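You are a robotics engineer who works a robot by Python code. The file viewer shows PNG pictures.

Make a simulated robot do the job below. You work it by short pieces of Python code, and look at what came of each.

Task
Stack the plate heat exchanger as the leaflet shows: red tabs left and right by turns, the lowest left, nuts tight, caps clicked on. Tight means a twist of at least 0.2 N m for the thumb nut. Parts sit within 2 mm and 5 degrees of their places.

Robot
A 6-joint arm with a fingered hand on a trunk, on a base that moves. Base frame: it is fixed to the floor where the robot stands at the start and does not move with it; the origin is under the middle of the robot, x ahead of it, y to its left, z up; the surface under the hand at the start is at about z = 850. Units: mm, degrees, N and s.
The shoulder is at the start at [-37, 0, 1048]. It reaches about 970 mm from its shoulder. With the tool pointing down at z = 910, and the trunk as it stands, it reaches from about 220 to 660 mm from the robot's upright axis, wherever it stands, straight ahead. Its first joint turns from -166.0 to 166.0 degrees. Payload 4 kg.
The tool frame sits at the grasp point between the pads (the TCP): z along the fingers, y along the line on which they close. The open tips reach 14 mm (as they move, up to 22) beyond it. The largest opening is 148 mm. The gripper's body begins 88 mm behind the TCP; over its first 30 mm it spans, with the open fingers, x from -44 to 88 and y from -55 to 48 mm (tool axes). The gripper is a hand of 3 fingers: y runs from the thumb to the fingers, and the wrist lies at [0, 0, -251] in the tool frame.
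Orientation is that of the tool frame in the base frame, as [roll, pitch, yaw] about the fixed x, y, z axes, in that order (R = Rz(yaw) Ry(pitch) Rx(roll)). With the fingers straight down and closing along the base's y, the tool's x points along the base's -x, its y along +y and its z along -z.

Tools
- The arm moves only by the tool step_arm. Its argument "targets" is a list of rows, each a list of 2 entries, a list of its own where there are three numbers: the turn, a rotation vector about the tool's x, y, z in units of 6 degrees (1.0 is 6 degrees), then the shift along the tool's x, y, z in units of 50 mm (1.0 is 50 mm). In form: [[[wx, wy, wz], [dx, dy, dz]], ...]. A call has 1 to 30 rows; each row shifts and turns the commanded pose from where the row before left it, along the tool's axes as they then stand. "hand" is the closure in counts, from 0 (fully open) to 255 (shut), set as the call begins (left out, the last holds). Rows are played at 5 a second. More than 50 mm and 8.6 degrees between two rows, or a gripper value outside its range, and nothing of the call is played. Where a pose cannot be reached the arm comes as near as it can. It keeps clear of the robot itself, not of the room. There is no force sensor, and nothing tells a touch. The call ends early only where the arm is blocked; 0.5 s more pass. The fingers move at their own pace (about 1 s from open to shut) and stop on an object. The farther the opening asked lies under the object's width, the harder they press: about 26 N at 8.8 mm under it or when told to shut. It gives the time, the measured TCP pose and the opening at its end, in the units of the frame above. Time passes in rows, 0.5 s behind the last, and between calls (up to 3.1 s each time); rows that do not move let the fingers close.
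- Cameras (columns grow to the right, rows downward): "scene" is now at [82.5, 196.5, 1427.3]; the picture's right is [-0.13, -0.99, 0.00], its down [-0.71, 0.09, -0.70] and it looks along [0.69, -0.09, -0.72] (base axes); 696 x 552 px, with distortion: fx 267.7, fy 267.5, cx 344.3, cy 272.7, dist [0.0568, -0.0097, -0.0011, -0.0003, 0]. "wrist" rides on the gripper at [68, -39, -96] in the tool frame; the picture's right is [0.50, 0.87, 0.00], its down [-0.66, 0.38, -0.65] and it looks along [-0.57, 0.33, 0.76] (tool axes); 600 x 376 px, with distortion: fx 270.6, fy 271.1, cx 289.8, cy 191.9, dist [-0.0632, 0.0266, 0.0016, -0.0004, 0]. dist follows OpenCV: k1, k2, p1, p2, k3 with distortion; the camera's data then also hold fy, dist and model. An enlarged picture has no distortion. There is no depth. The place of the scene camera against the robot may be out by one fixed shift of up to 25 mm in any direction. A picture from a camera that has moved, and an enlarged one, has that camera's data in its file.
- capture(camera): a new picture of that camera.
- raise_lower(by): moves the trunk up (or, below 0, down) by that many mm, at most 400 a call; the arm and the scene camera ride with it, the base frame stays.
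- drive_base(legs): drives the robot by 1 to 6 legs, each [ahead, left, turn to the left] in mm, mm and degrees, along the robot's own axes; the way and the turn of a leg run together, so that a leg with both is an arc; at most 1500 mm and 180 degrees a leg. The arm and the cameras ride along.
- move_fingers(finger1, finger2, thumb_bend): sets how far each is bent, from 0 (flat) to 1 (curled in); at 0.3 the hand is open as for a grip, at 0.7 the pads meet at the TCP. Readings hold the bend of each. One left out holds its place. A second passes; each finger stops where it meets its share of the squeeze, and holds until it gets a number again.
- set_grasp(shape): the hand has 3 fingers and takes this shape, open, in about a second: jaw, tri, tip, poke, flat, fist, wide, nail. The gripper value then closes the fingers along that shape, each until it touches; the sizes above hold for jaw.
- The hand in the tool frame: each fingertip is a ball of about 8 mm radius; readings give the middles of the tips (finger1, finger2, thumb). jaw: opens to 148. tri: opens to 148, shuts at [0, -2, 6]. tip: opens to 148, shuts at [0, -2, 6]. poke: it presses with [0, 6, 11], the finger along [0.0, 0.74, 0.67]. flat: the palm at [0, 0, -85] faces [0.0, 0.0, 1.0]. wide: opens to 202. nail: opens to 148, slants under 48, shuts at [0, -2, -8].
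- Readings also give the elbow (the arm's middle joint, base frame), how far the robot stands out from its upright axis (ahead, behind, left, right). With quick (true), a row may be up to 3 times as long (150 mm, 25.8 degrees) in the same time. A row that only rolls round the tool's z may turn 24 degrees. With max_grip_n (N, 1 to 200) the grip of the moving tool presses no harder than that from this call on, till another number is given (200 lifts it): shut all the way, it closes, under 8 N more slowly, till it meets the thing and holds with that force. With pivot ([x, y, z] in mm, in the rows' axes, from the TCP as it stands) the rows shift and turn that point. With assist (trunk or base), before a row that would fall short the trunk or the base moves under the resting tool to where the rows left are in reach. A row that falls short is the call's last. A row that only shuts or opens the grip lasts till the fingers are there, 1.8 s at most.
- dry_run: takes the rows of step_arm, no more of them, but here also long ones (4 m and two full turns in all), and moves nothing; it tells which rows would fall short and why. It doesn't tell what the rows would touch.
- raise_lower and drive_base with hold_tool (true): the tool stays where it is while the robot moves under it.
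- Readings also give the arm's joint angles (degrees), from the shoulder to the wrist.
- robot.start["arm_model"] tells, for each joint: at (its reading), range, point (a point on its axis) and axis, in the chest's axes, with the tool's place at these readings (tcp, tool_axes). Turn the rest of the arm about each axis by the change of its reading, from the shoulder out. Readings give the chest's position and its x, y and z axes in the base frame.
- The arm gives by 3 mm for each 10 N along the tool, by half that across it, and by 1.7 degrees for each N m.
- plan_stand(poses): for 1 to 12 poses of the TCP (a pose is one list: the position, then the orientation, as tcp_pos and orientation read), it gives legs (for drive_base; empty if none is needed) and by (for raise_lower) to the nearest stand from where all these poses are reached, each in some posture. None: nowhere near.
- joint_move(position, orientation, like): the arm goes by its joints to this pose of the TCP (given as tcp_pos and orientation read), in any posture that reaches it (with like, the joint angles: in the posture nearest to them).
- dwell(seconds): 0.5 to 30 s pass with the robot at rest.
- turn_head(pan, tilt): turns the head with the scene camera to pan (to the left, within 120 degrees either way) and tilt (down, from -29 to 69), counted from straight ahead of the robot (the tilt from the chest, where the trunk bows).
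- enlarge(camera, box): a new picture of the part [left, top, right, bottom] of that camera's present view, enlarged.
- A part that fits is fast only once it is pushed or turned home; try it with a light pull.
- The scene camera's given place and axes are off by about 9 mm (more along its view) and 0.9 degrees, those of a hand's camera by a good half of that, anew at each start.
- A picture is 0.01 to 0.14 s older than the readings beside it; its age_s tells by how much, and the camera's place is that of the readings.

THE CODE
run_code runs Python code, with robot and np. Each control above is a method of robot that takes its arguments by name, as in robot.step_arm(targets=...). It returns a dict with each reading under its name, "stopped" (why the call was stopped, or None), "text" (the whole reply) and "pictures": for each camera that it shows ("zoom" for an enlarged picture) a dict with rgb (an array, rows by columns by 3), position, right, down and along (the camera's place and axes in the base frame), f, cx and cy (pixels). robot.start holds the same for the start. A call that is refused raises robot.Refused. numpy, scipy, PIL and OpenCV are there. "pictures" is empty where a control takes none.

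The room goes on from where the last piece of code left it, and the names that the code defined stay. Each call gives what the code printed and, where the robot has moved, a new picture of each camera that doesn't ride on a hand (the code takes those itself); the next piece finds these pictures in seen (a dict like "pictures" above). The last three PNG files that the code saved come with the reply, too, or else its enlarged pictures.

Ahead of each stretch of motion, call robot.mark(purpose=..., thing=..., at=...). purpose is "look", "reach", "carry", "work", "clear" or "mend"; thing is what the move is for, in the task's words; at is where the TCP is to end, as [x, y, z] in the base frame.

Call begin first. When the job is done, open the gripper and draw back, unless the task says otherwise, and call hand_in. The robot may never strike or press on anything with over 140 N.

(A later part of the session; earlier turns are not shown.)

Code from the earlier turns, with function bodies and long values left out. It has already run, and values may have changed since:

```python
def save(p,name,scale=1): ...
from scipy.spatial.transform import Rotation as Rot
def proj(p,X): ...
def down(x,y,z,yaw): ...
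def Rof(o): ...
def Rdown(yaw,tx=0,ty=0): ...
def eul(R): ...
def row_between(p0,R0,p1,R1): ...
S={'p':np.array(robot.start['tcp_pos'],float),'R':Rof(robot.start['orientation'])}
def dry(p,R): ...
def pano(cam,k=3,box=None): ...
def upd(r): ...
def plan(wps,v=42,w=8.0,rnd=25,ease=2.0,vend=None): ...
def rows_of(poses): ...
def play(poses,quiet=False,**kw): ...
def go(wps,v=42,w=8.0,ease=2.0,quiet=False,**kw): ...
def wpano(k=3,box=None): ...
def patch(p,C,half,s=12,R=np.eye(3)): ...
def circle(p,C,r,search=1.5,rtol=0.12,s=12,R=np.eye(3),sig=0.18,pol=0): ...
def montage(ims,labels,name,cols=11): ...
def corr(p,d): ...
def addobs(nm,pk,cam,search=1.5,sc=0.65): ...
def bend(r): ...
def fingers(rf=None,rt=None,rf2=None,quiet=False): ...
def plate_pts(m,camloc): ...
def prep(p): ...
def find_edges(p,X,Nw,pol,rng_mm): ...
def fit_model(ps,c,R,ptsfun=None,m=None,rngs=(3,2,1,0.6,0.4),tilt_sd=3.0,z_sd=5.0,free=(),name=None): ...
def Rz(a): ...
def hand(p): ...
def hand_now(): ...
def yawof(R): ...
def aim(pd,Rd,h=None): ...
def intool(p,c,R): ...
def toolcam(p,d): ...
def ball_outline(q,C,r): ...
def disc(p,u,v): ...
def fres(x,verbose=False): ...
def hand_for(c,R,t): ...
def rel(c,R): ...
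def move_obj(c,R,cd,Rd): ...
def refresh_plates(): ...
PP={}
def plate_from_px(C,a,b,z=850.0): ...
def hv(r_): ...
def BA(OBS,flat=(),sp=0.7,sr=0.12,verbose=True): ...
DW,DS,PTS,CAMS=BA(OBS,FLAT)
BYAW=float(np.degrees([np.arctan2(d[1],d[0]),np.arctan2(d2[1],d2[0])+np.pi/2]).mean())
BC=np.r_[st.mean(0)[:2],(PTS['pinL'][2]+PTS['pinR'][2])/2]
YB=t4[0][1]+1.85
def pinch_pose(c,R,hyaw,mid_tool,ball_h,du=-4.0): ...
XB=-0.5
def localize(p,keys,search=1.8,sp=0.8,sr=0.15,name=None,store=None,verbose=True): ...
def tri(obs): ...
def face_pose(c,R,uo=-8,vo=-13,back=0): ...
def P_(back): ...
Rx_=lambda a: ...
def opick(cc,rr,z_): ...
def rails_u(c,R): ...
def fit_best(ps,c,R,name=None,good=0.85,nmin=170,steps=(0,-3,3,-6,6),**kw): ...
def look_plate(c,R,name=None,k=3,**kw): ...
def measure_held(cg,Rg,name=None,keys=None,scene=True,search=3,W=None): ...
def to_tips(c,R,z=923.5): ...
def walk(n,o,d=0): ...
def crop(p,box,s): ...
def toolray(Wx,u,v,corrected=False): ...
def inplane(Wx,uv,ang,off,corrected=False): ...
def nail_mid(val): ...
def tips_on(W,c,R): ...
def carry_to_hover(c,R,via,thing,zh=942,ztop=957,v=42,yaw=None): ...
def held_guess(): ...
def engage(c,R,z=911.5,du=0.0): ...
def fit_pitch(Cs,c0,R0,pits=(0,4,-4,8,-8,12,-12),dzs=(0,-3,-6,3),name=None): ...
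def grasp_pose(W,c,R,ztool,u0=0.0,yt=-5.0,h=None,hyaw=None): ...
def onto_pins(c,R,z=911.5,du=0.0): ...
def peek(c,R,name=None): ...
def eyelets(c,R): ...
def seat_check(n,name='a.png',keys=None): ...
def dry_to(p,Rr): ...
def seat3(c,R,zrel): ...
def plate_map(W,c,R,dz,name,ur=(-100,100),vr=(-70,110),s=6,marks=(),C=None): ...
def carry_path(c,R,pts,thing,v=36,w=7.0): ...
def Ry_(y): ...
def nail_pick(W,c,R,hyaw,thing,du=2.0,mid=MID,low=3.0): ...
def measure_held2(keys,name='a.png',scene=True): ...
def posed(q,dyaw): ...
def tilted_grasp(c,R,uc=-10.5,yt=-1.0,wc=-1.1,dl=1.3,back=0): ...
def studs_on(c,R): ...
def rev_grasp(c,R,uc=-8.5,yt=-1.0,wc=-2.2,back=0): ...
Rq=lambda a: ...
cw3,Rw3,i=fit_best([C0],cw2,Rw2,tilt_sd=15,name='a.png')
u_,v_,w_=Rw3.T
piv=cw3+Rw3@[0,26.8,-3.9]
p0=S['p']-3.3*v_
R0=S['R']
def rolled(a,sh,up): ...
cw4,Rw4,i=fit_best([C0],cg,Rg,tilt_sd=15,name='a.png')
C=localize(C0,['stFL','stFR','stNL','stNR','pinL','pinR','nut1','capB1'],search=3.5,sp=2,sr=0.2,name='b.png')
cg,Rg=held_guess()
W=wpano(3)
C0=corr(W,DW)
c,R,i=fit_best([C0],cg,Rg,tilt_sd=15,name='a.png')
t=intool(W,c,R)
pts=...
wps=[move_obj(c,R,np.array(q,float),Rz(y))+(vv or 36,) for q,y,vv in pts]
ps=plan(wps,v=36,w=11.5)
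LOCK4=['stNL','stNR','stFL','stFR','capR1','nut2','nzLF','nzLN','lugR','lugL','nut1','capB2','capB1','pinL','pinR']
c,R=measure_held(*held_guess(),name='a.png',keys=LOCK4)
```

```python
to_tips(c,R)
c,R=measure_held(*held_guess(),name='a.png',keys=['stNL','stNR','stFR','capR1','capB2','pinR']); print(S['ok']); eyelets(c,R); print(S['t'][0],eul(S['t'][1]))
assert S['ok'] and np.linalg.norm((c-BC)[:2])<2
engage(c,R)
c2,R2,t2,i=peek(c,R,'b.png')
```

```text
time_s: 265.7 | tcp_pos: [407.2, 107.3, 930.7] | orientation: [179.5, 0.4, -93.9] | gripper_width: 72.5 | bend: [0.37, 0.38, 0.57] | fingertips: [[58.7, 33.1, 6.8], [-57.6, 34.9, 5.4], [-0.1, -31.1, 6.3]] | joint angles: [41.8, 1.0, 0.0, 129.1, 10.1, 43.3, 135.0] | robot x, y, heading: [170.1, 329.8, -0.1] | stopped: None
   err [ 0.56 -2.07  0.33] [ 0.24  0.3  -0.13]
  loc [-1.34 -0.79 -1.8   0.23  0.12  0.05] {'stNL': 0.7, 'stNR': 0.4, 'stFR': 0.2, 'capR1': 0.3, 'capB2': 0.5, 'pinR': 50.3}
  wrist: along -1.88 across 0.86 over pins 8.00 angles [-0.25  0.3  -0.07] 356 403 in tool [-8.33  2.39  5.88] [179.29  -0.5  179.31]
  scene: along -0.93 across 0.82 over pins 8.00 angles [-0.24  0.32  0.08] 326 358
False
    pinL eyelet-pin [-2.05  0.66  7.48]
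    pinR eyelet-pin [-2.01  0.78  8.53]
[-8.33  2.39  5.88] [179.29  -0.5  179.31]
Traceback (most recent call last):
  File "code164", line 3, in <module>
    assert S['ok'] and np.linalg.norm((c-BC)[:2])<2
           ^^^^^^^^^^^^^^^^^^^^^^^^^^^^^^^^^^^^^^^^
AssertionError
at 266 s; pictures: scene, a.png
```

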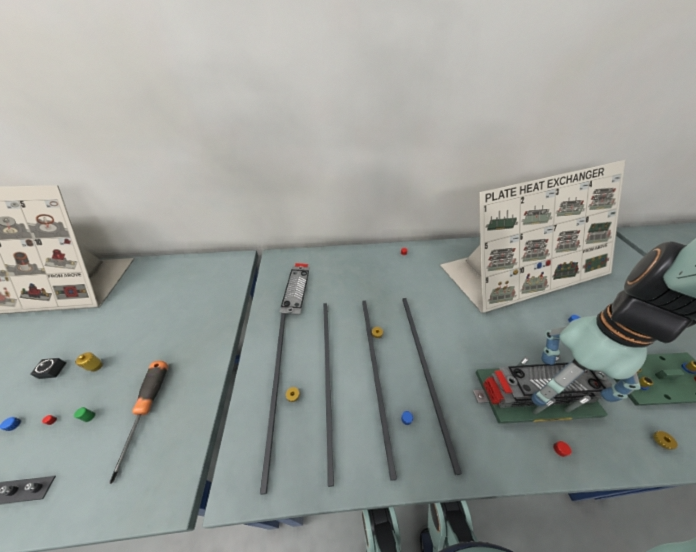

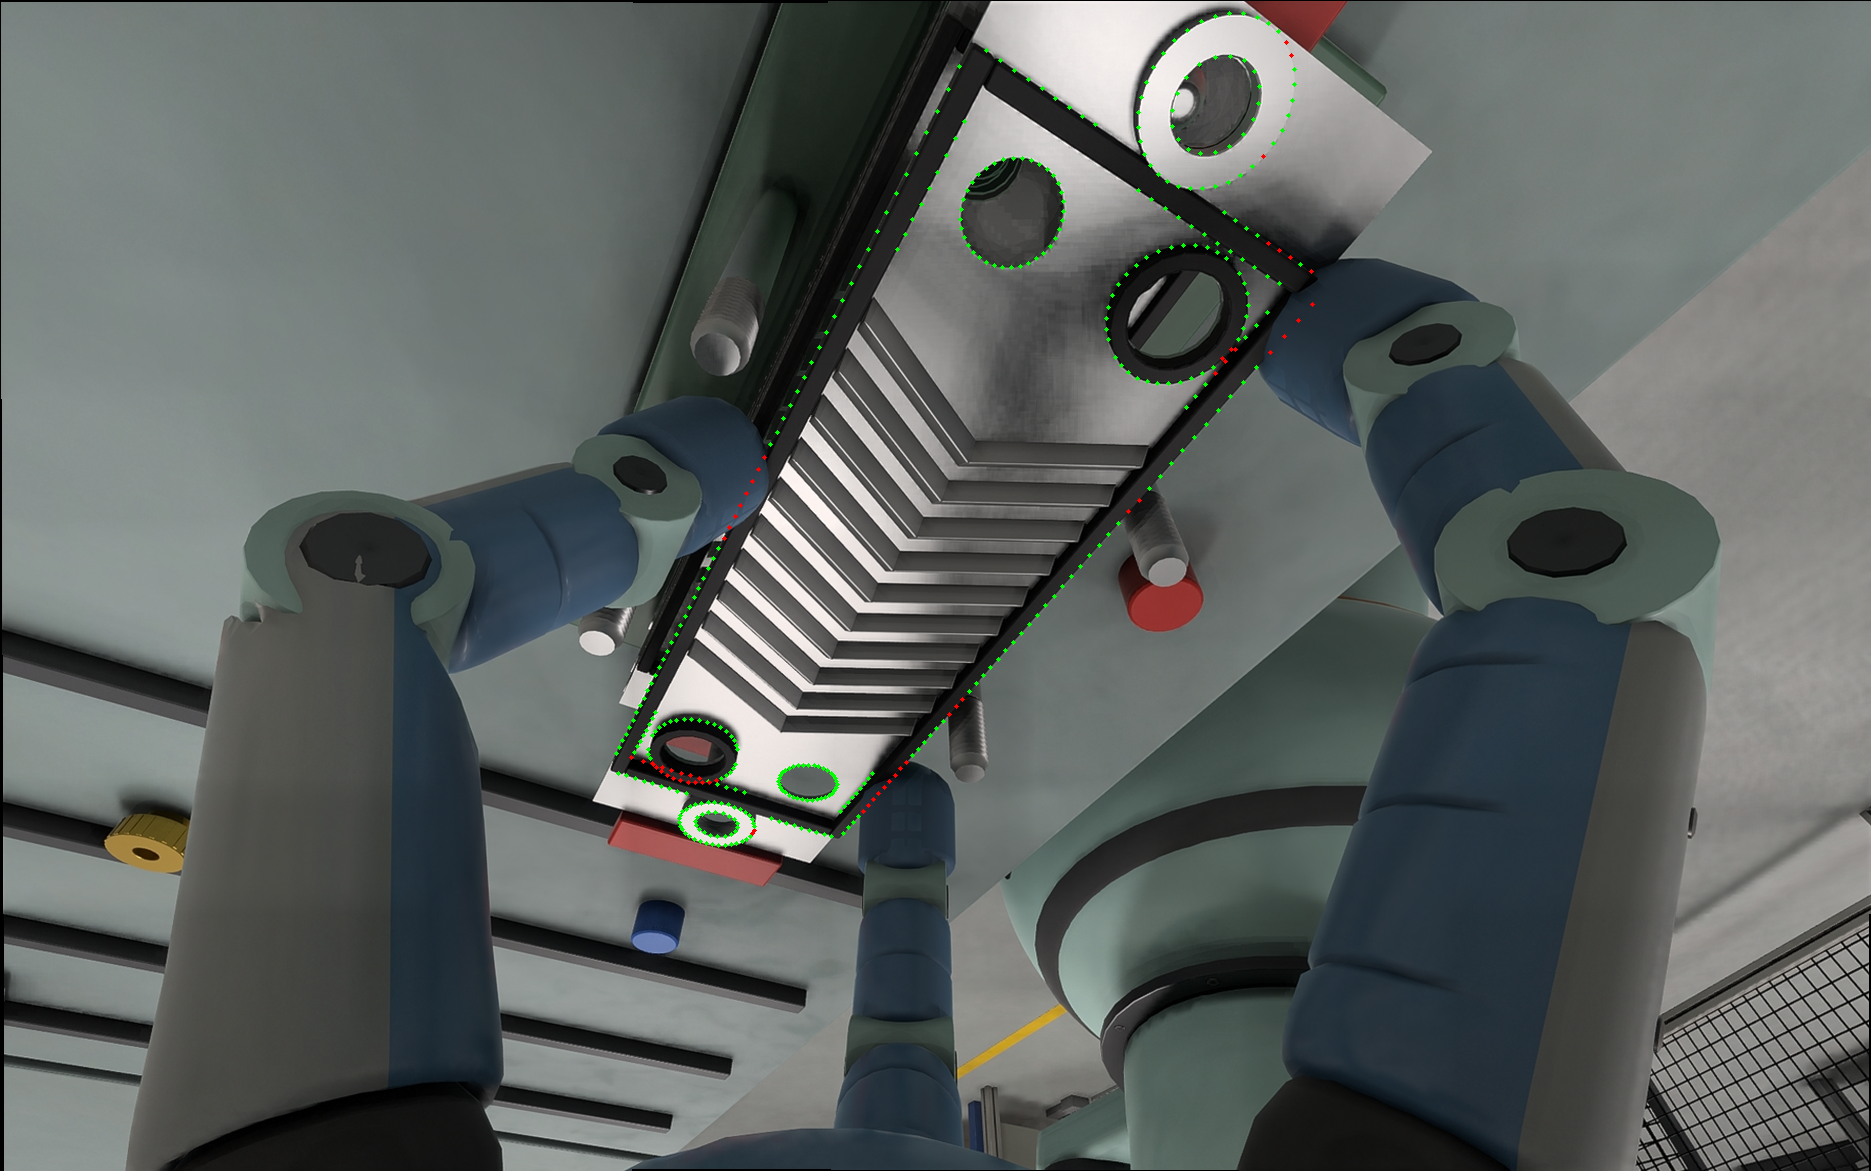

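```python
c=c+0.2*Rz(BYAW)[:,0]
to_tips(c,R,z=923.0)
c,R=measure_held(*held_guess(),name='a.png',keys=['stNL','stNR','stFR','stFL','capR1','capB2']); print(S['ok']); eyelets(c,R)
assert np.linalg.norm((c-BC)[:2])<1.0
engage(c,R)
c2,R2,t2,i=peek(c,R,'b.png')
```

```text
time_s: 266.5 | tcp_pos: [408.1, 109.4, 928.2] | orientation: [179.1, 0.9, -93.9] | gripper_width: 72.5 | bend: [0.37, 0.38, 0.57] | fingertips: [[58.7, 33.1, 6.8], [-57.6, 34.9, 5.4], [-0.1, -31.1, 6.3]] | joint angles: [41.4, 1.5, 0.0, 128.7, 10.1, 43.8, 135.3] | robot x, y, heading: [170.1, 329.8, -0.1] | stopped: None
   err [ 0.48 -1.57  0.1 ] [ 0.09  0.11 -0.07]
  loc [-0.08 -1.85 -1.02  0.03 -0.   -0.05] {'stNL': 0.1, 'stNR': 0.4, 'stFR': 0.2, 'stFL': 0.3, 'capR1': 0.5, 'capB2': 0.3}
  wrist: along 0.07 across -0.39 over pins 5.66 angles [ 0.28 -0.48  0.01] 368 404 in tool [-8.34  2.4   5.92] [179.32  -0.48 179.32]
  scene: along 0.50 across -0.23 over pins 5.66 angles [ 0.28 -0.28 -0.09] 312 355
True
    pinL eyelet-pin [-0.1  -0.48  6.24]
    pinR eyelet-pin [-0.05 -0.57  5.07]
time_s: 267.7 | tcp_pos: [407.0, 110.7, 915.9] | orientation: [179.5, 0.5, -93.9] | gripper_width: 72.5 | bend: [0.37, 0.38, 0.57] | fingertips: [[58.7, 33.1, 6.8], [-57.6, 34.9, 5.4], [-0.1, -31.1, 6.3]] | joint angles: [41.2, 2.6, 0.0, 129.7, 10.4, 41.2, 135.1] | robot x, y, heading: [170.0, 329.8, -0.1] | stopped: None
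   err [-0.2  -0.26 -0.85] [ 0.2   0.03 -0.07]
  peek: along 2.10 across 0.52 over pins -6.74 angles [-0.03 -0.04 -0.06] top z 910.5 355 in tool [-8.34  2.44  5.99] [179.28  -0.56 179.34]
at 268 s; pictures: scene, a.png, b.png
```

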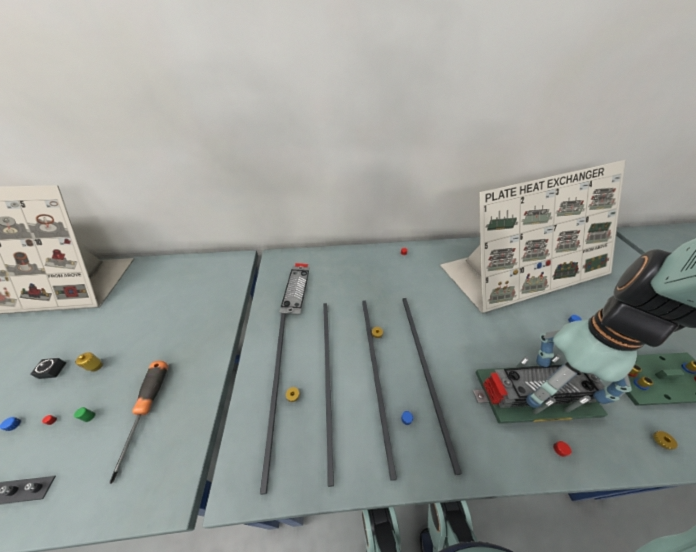

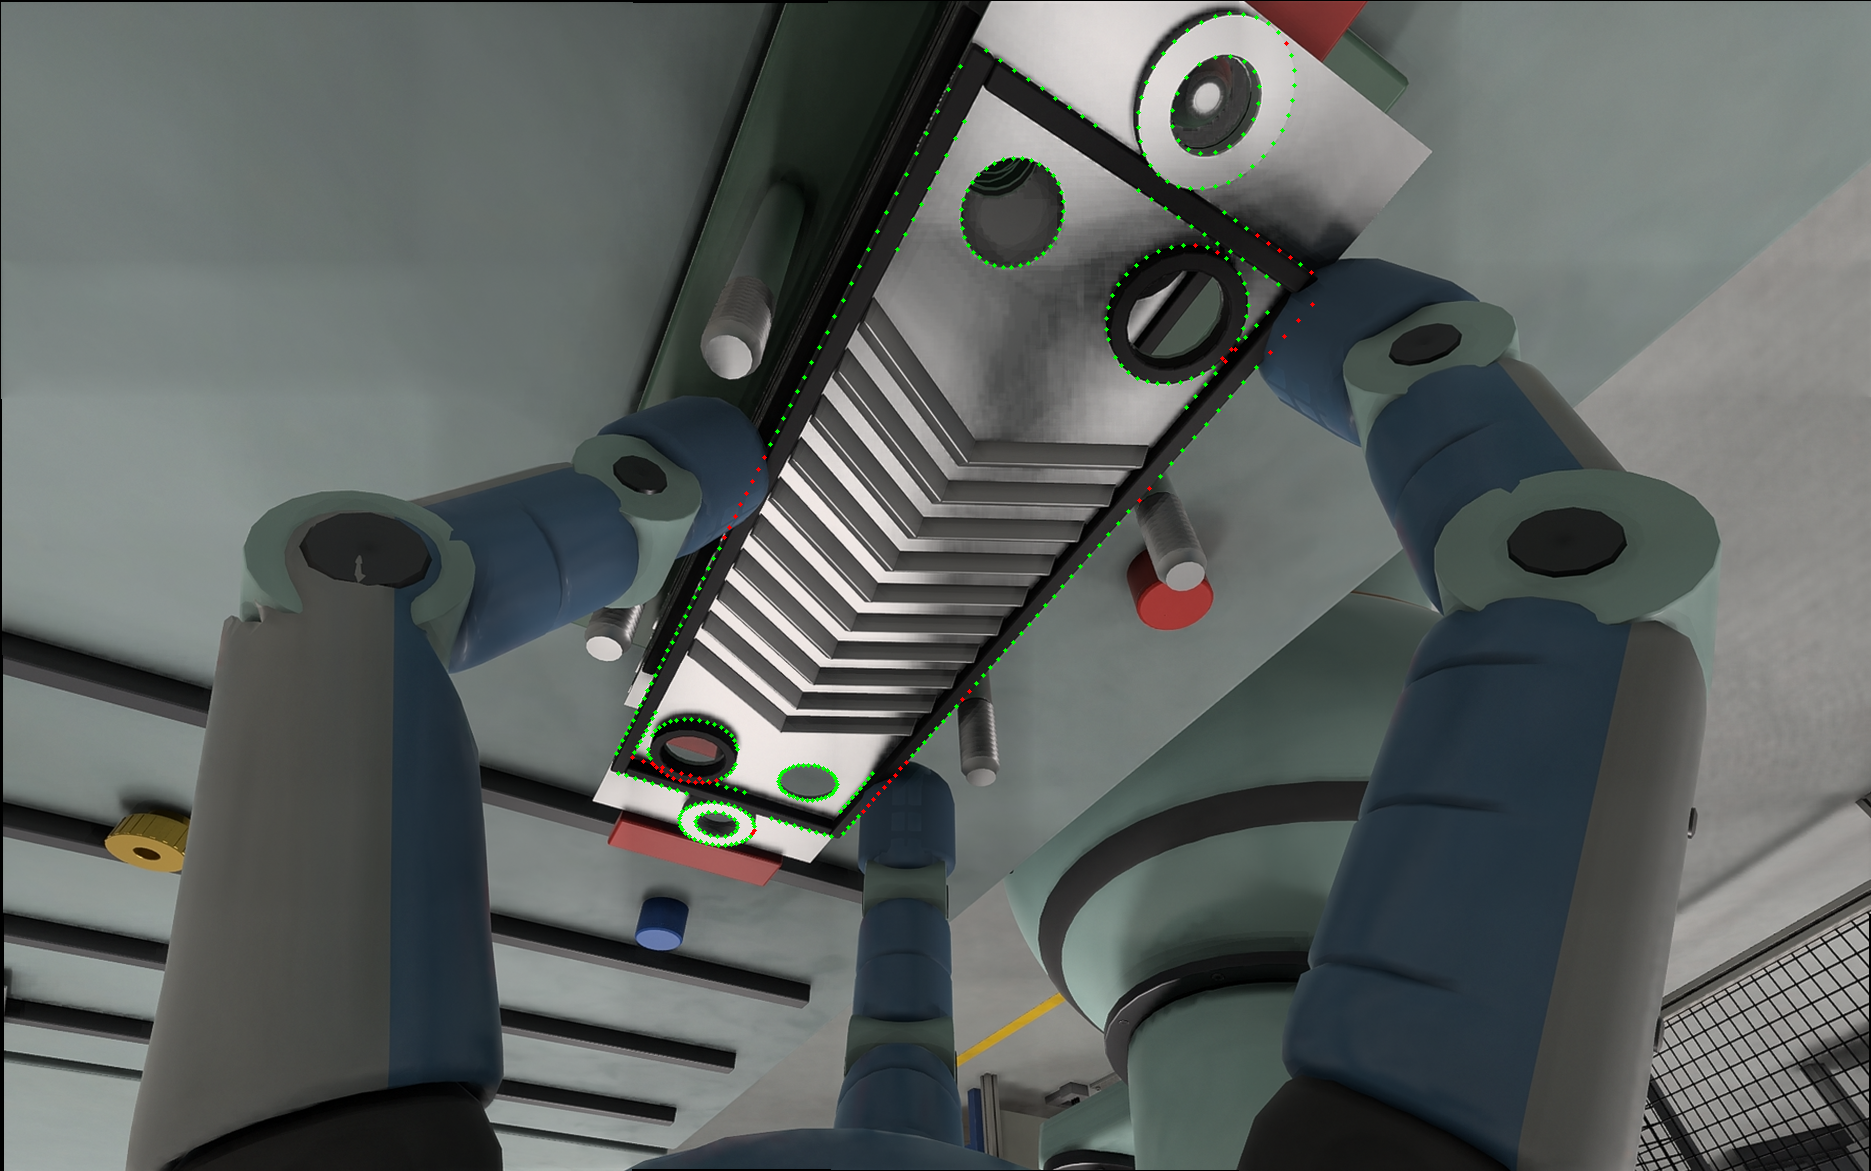

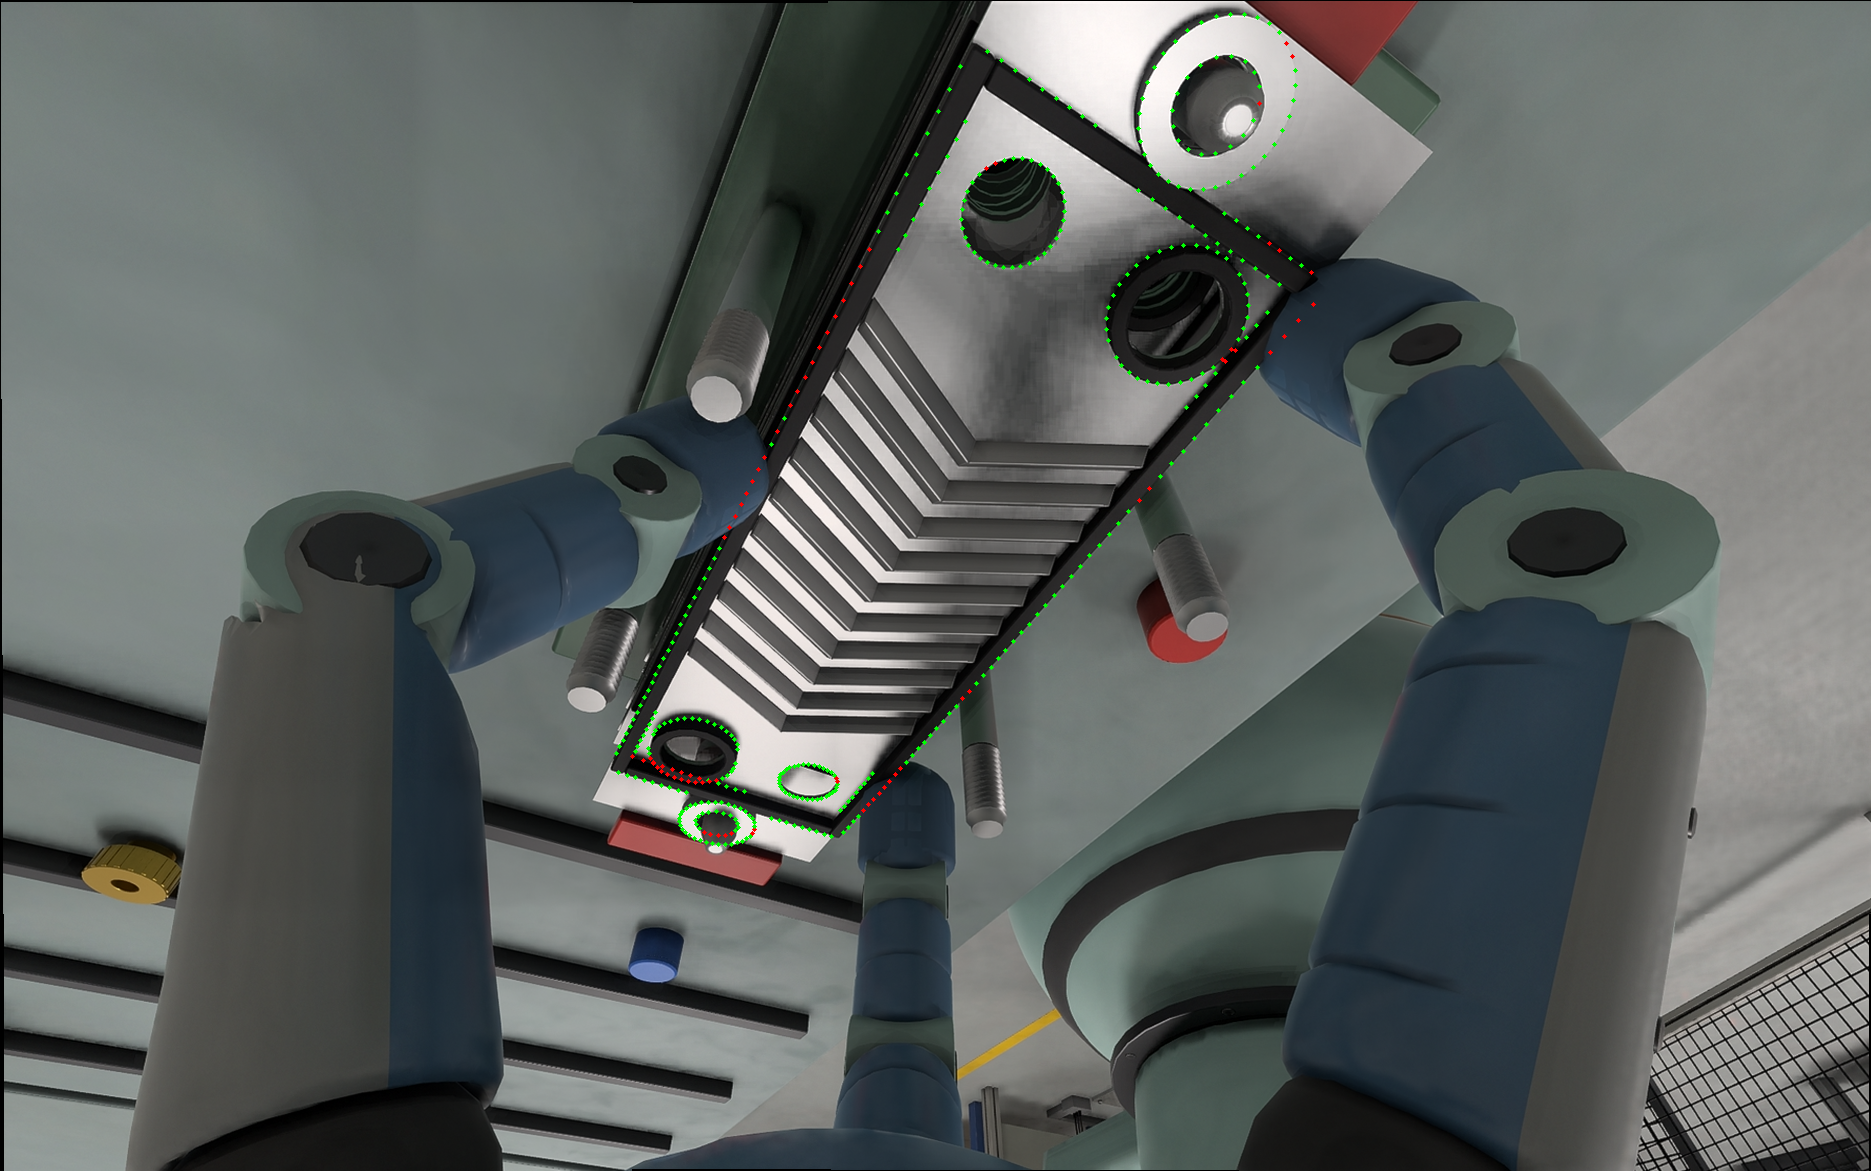

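```python
go([(S['p']+[0,0,900.8-910.8],S['R'],6)],ease=1.3)
c2,R2,t2,i=peek(c,R)
robot.mark(purpose='clear',thing='ninth plate',at=[407,110,965])
fingers(79,39)
ok=seat_check(9,'a.png',keys=['stNL','stNR','stFR','stFL','capR1','capB2','pinR','pinL']); print(ok); print(PP['J'])
```

```text
time_s: 268.6 | tcp_pos: [407.4, 108.5, 906.9] | orientation: [179.4, 0.6, -93.9] | gripper_width: 72.5 | bend: [0.37, 0.38, 0.57] | fingertips: [[58.7, 33.1, 6.8], [-57.6, 34.9, 5.4], [-0.1, -31.1, 6.3]] | joint angles: [41.0, 3.9, 0.0, 130.3, 10.7, 39.4, 134.8] | robot x, y, heading: [170.1, 329.8, -0.1] | stopped: None
   err [ 0.2  -2.46  0.15] [ 0.1  -0.07 -0.07]
  peek: along 0.31 across 1.07 over pins -16.13 angles [ 0.02 -0.08 -0.1 ] top z 901.1 357 in tool [-8.37  2.52  6.21] [179.26  -0.5  179.35]
time_s: 269.6 | tcp_pos: [407.6, 109.8, 907.9] | orientation: [179.4, 0.6, -93.9] | gripper_width: 78.7 | bend: [0.36, 0.36, 0.54] | fingertips: [[59.6, 35.2, 8.8], [-59.7, 36.5, 9.0], [-0.4, -36.7, 5.6]] | joint angles: [41.0, 3.8, 0.0, 130.3, 10.7, 39.5, 134.8] | robot x, y, heading: [170.1, 329.8, -0.1] | stopped: None
   radii [69.22 69.97 36.7 ]
  loc [-0.99 -0.74 -1.87  0.12  0.01  0.18] {'stNL': 0.6, 'stNR': 0.4, 'stFR': 0.5, 'stFL': 0.7, 'capR1': 0.4, 'capB2': 0.7, 'pinR': 5.0, 'pinL': 0.5}
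  seat 9 along -0.08 across -0.72 over pins -18.00 angles [-0.08  0.   -0.09] top 899.2 want 899.1 368 395
True
(array([758.75, 597.56, 858.34]), array([[ 0.98,  0.18,  0.03],
       [-0.18,  0.98, -0.07],
       [-0.04,  0.07,  1.  ]]))
at 270 s; pictures: scene, a.png
```

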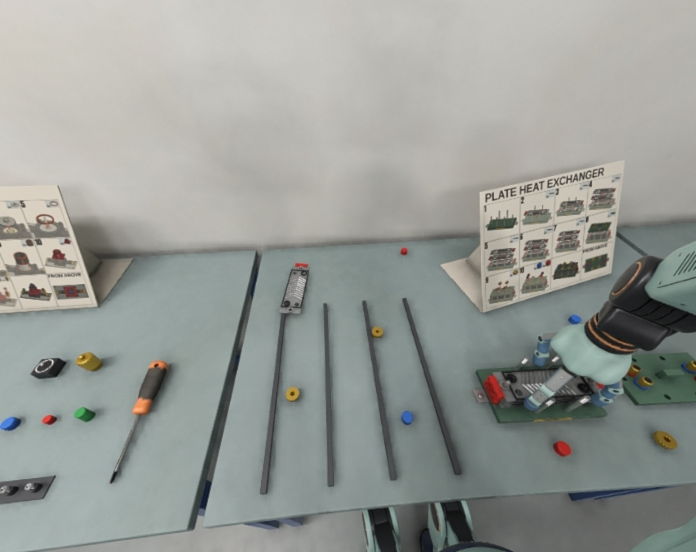

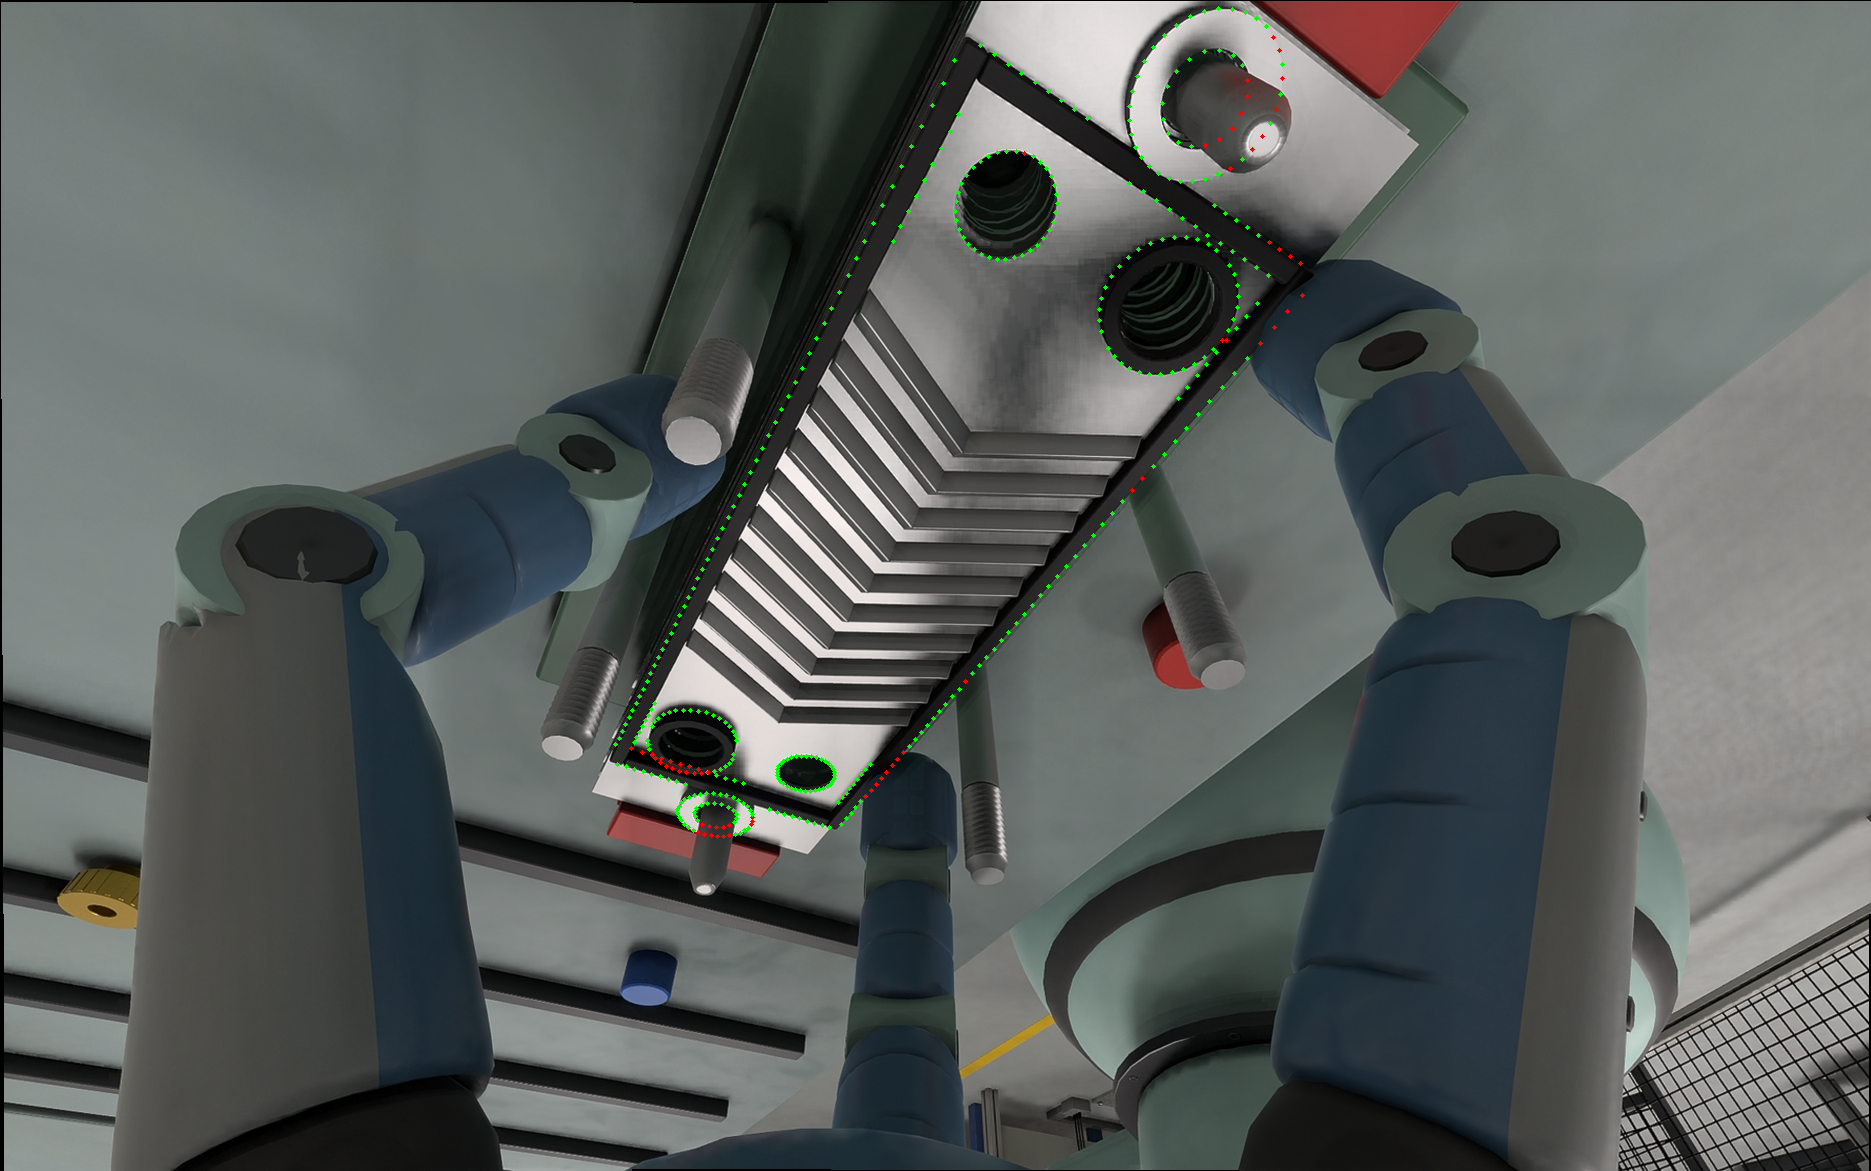

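```python
cs=corr(robot.capture(camera='scene')['pictures']['scene'],DS); cJ,RJ=PP['J']; uv=proj(cs,cJ); print(uv)
SJ=pano('scene',6,[uv[0]-50,uv[1]-45,uv[0]+50,uv[1]+45]); CJ=corr(SJ,DS)
a,b,i=fit_best([CJ],cJ,RJ,tilt_sd=6,z_sd=2); print(a,eul(b),i['inl'],i['n']); save(SJ,'a.png',1.8)
Rh=Rdown(169.6); ph=np.r_[cJ[:2]-12*RJ[:2,0],cJ[2]+36]
p0=S['p'].copy(); R0=S['R']
wps=[(p0+2*R0[:,1]+[0,0,6],R0,6),(p0+2*R0[:,1]+[0,0,52],R0,25),(np.array([480,290,985.]),Rdown(20)),(np.array([690,560,945.]),Rdown(150)),(ph,Rh,25)]
ps=plan(wps,v=42,w=13); print(len(ps)); print(robot.dry_run(targets=rows_of(ps)[:30])['text'])
```

```text
[296.06 287.18]
[758.27 597.84 859.62] [  3.75   2.34 -10.34] 435 456
28
every row is in reach
fingertips at the last pose, as now bent (base frame): [[695.0, 644.0, 885.0], [813.0, 623.0, 885.0], [741.0, 562.0, 888.0]]
at 270 s; pictures: scene, a.png
```

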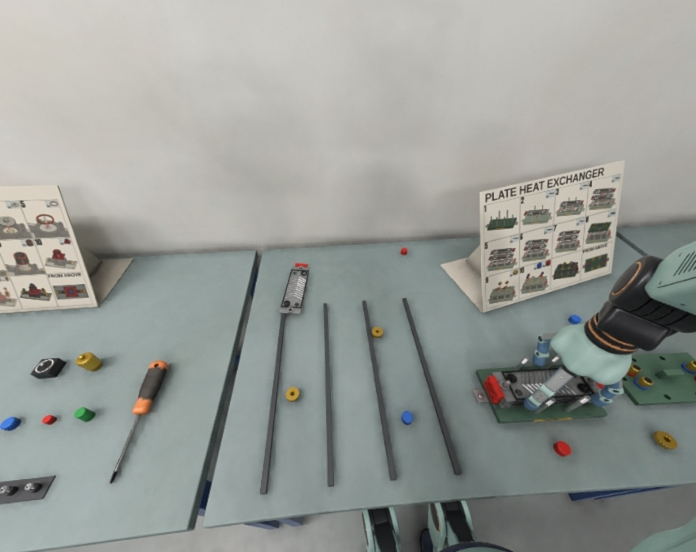

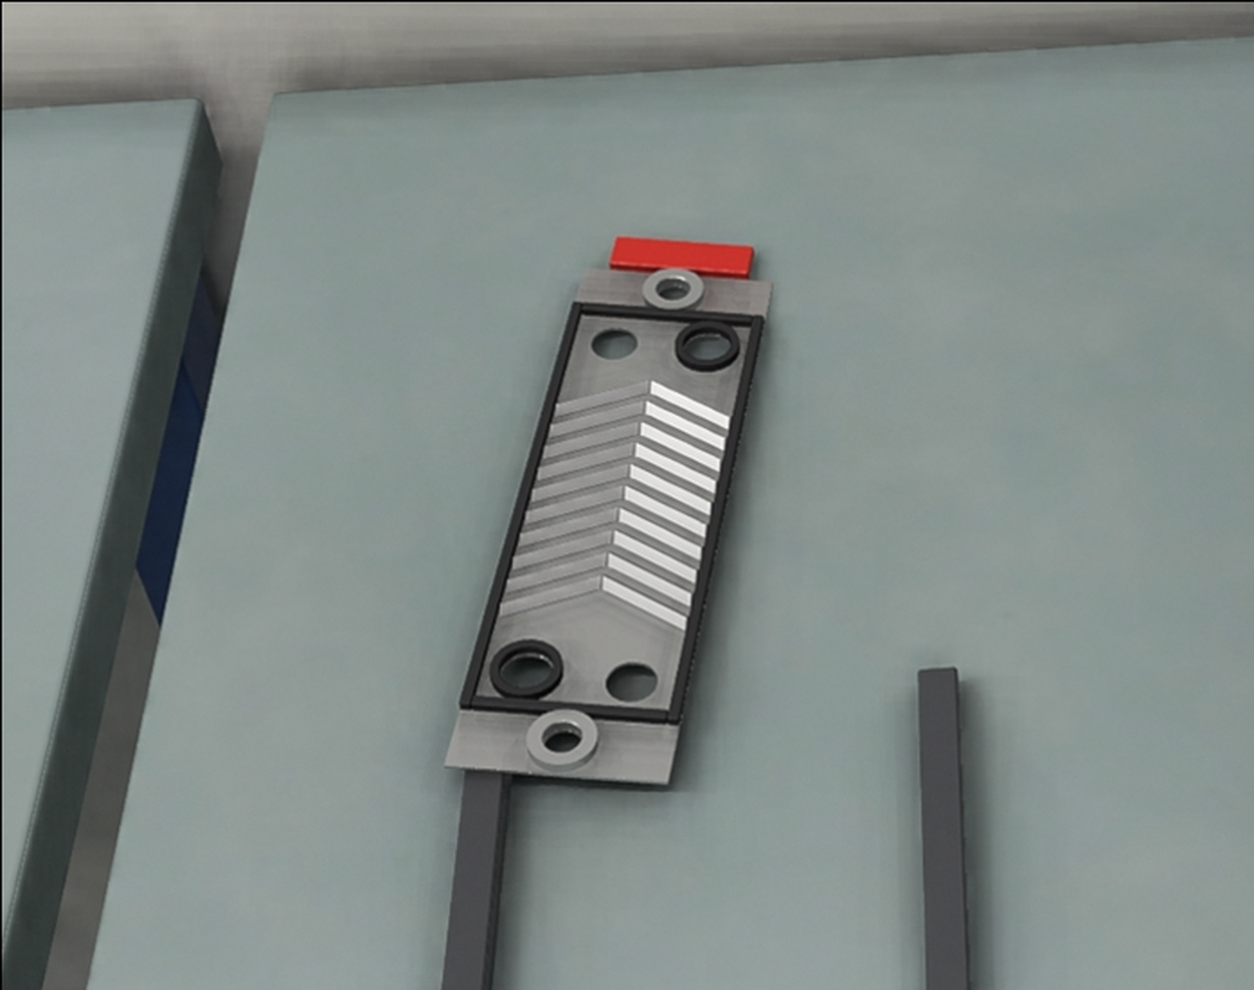

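```python
ph=np.r_[cJ[:2]-10*RJ[:2,0],cJ[2]+34]
wps[-1]=(ph,Rh,25)
ps=plan(wps,v=42,w=13)
robot.mark(purpose='reach',thing='tenth plate',at=[749,599,864])
play(ps,quick=True,max_grip_n=200)
W,c,R,t=look_plate(cJ,RJ,'a.png',tilt_sd=6); print(tips_on(W,c,R))
for u in(-72,-45,-10,20,50,90): print(u,[round((c+R@[u,v,0])[2],1) for v in(26.8,-26.8)])
```

```text
time_s: 275.6 | tcp_pos: [748.9, 598.9, 892.3] | orientation: [-179.7, -0.2, 169.7] | gripper_width: 89.3 | bend: [0.31, 0.31, 0.54] | fingertips: [[70.3, 39.6, 5.5], [-69.7, 41.7, 5.2], [-0.2, -38.1, 5.7]] | joint angles: [-24.8, 47.8, 0.0, 51.7, -4.6, 71.4, -53.9] | robot x, y, heading: [170.1, 329.8, -0.1] | stopped: None
   err [-0.02 -0.47 -0.04] [ 0.3  0.2 -0.1]
  plate [759.15 599.12 859.27] [  3.73   1.92 -10.38] 407 434 in tool [-9.5   2.13 32.89] [-176.09   -1.91 -179.95] hand-cmd [ 0.53 -0.54 -0.17]
[[-80.7   38.99  22.1 ]
 [ 59.21  41.55  26.9 ]
 [-10.16 -38.32  29.54]]
-72 [np.float64(863.4), np.float64(859.9)]
-45 [np.float64(862.5), np.float64(859.0)]
-10 [np.float64(861.4), np.float64(857.9)]
20 [np.float64(860.3), np.float64(856.9)]
50 [np.float64(859.3), np.float64(855.9)]
90 [np.float64(858.0), np.float64(854.5)]
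at 276 s; pictures: scene, a.png
```

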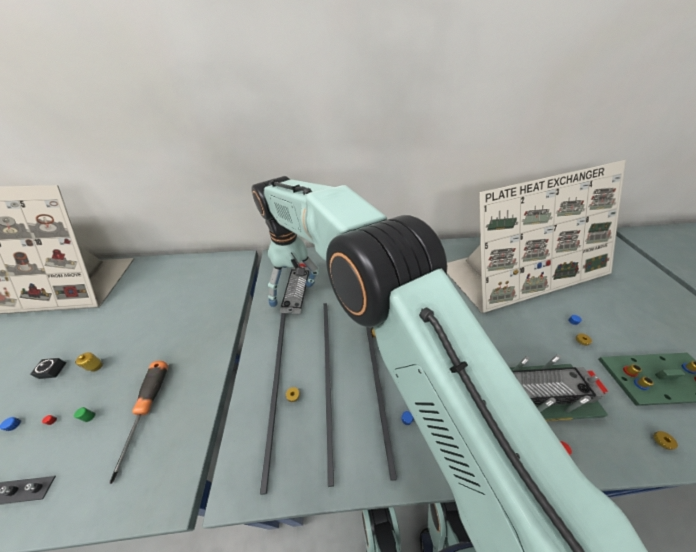

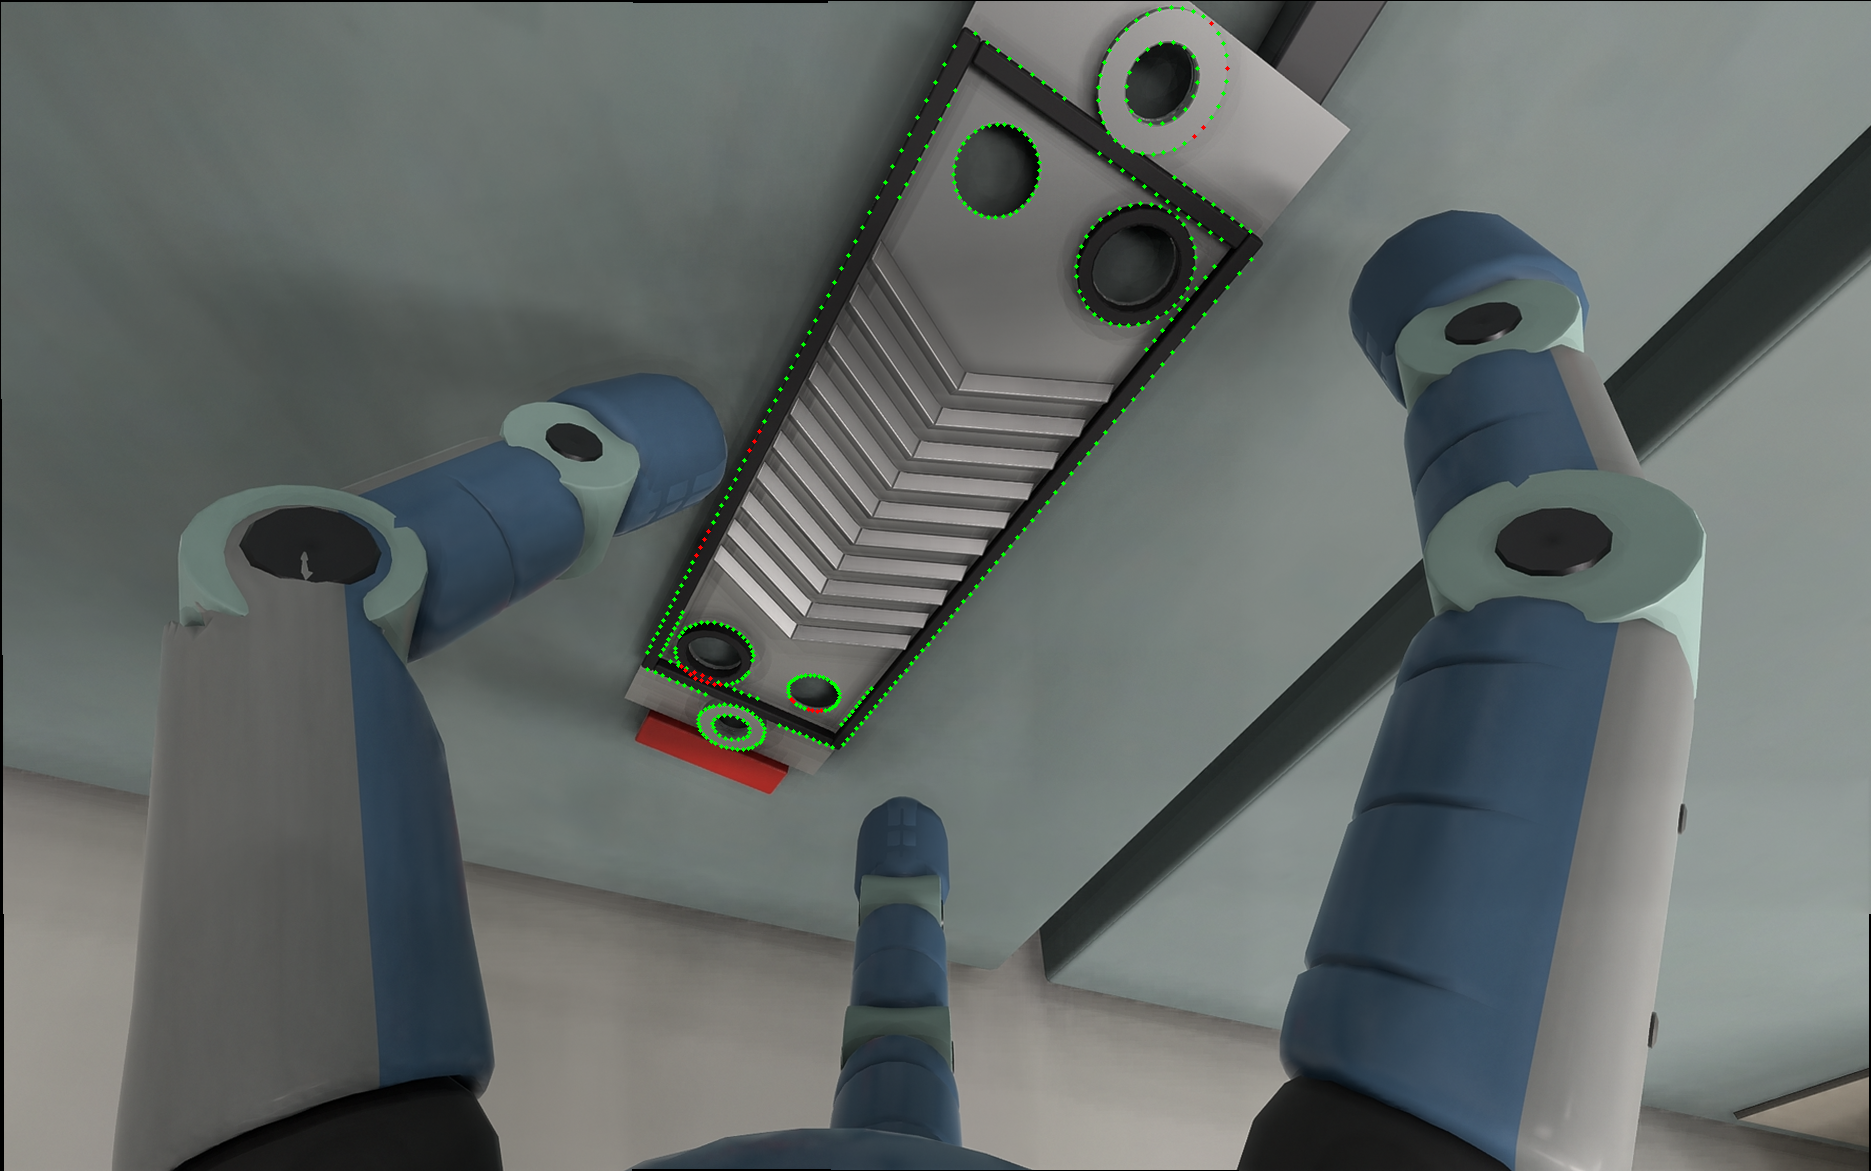

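```python
Rg_=Rot.from_euler('xyz',[1.5,1.4,yawof(R)],degrees=True).as_matrix(); Rh=Rg_@np.diag([-1.,1,-1])
thumb=c+R@[-8,-38.1-1.2,0]; thumb[2]=858.0
pd=thumb-Rh@np.array([XB,-38.1+YB,5.8]); pg,Rg=aim(pd,Rh,hand(W)); print(pg-S['p'])
go([(pg+[0,0,8],Rg,12),(pg,Rg,4)],ease=1.2,max_grip_n=14)
W,c,R,t=look_plate(c,R,tilt_sd=6); T=tips_on(W,c,R); print(T)
assert T[:,2].max()<1.9 and abs(T[:,1]).min()>35
fingers(69.5,26)
W,c,R,t=look_plate(c,R,tilt_sd=6); T=tips_on(W,c,R); print(T); S['t']=t
robot.mark(purpose='carry',thing='tenth plate',at=[408,124,909])
go([(S['p']+[0,0,14],S['R'],6)],ease=1.0)
W,c,R,t=look_plate(*held_guess(),'a.png',tilt_sd=8); print(tips_on(W,c,R)); S['t']=t
```

```text
[  1.14   0.23 -27.37]
time_s: 276.8 | tcp_pos: [750.5, 599.7, 864.0] | orientation: [178.5, -1.2, 169.8] | gripper_width: 88.5 | bend: [0.31, 0.31, 0.53] | fingertips: [[70.3, 39.6, 5.5], [-69.7, 41.7, 5.2], [0.8, -36.5, 4.8]] | joint angles: [-23.8, 49.5, 0.0, 52.7, -2.3, 68.6, -55.5] | robot x, y, heading: [170.1, 329.8, -0.1] | stopped: None
   err [ 0.45  0.1  -0.97] [ 0.18 -0.18 -0.26]
  plate [758.75 599.4  859.02] [  3.7    2.07 -10.34] 400 430 in tool [-8.73  1.34  6.99] [-177.84   -0.83 -179.94] hand-cmd [-0.01 -0.16  1.19]
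[[-79.08  38.17  -1.09]
 [ 60.9   40.49   1.16]
 [ -9.52 -37.74   3.48]]
Traceback (most recent call last):
  File "code169", line 6, in <module>
    assert T[:,2].max()<1.9 and abs(T[:,1]).min()>35
           ^^^^^^^^^^^^^^^^^^^^^^^^^^^^^^^^^^^^^^^^^
AssertionError
at 277 s; pictures: scene, 3027_zoom.png, 3028_zoom.png, 3029_zoom.png
```

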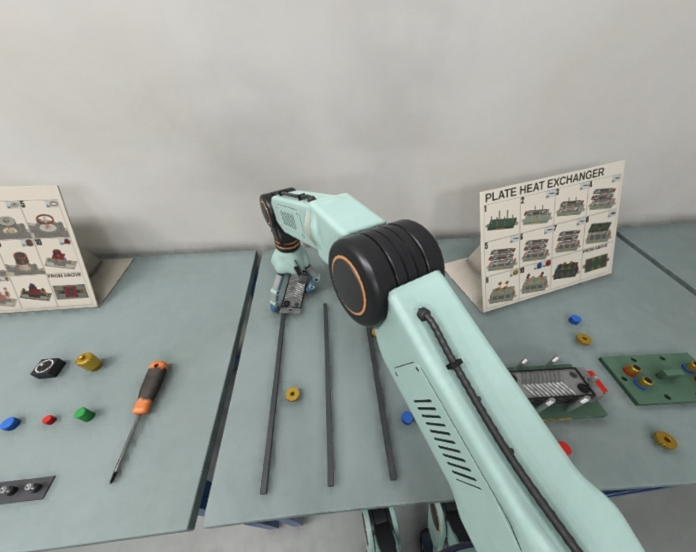

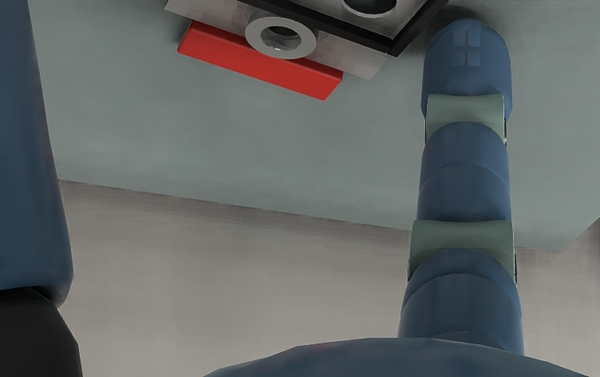

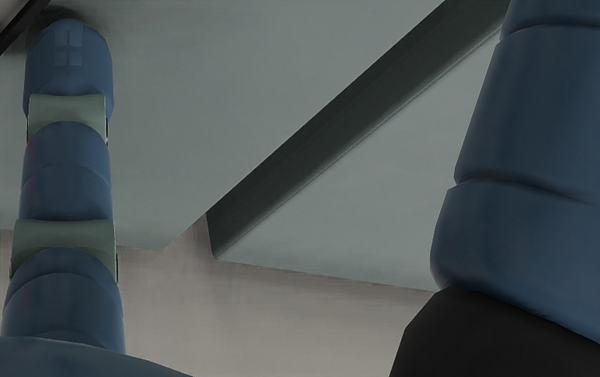

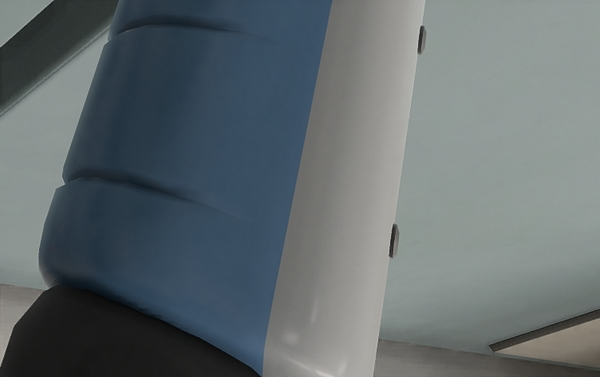

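```python
go([(S['p']+[0,0,-2.6],S['R'],3)],ease=1.0)
W,c,R,t=look_plate(c,R,'a.png',tilt_sd=6); T=tips_on(W,c,R); print(T)
```

```text
time_s: 277.6 | tcp_pos: [750.9, 600.1, 862.3] | orientation: [178.5, -1.2, 169.7] | gripper_width: 86.2 | bend: [0.31, 0.31, 0.53] | fingertips: [[70.3, 39.6, 5.5], [-69.7, 41.7, 5.2], [-0.8, -33.3, 3.0]] | joint angles: [-23.8, 49.6, 0.0, 52.9, -2.4, 68.2, -55.5] | robot x, y, heading: [170.1, 329.8, -0.1] | stopped: None
   err [ 0.85  0.5  -0.07] [ 0.18 -0.19 -0.16]
  plate [758.73 598.47 858.09] [  3.75   2.06 -10.37] 391 430 in tool [-8.31  1.82  4.71] [-177.74   -0.92 -179.96] hand-cmd [ 0.25 -1.56  0.55]
[[-78.61  37.62  -3.53]
 [ 61.37  39.91  -1.08]
 [ -7.51 -35.03   2.98]]
at 278 s; pictures: scene, a.png
```

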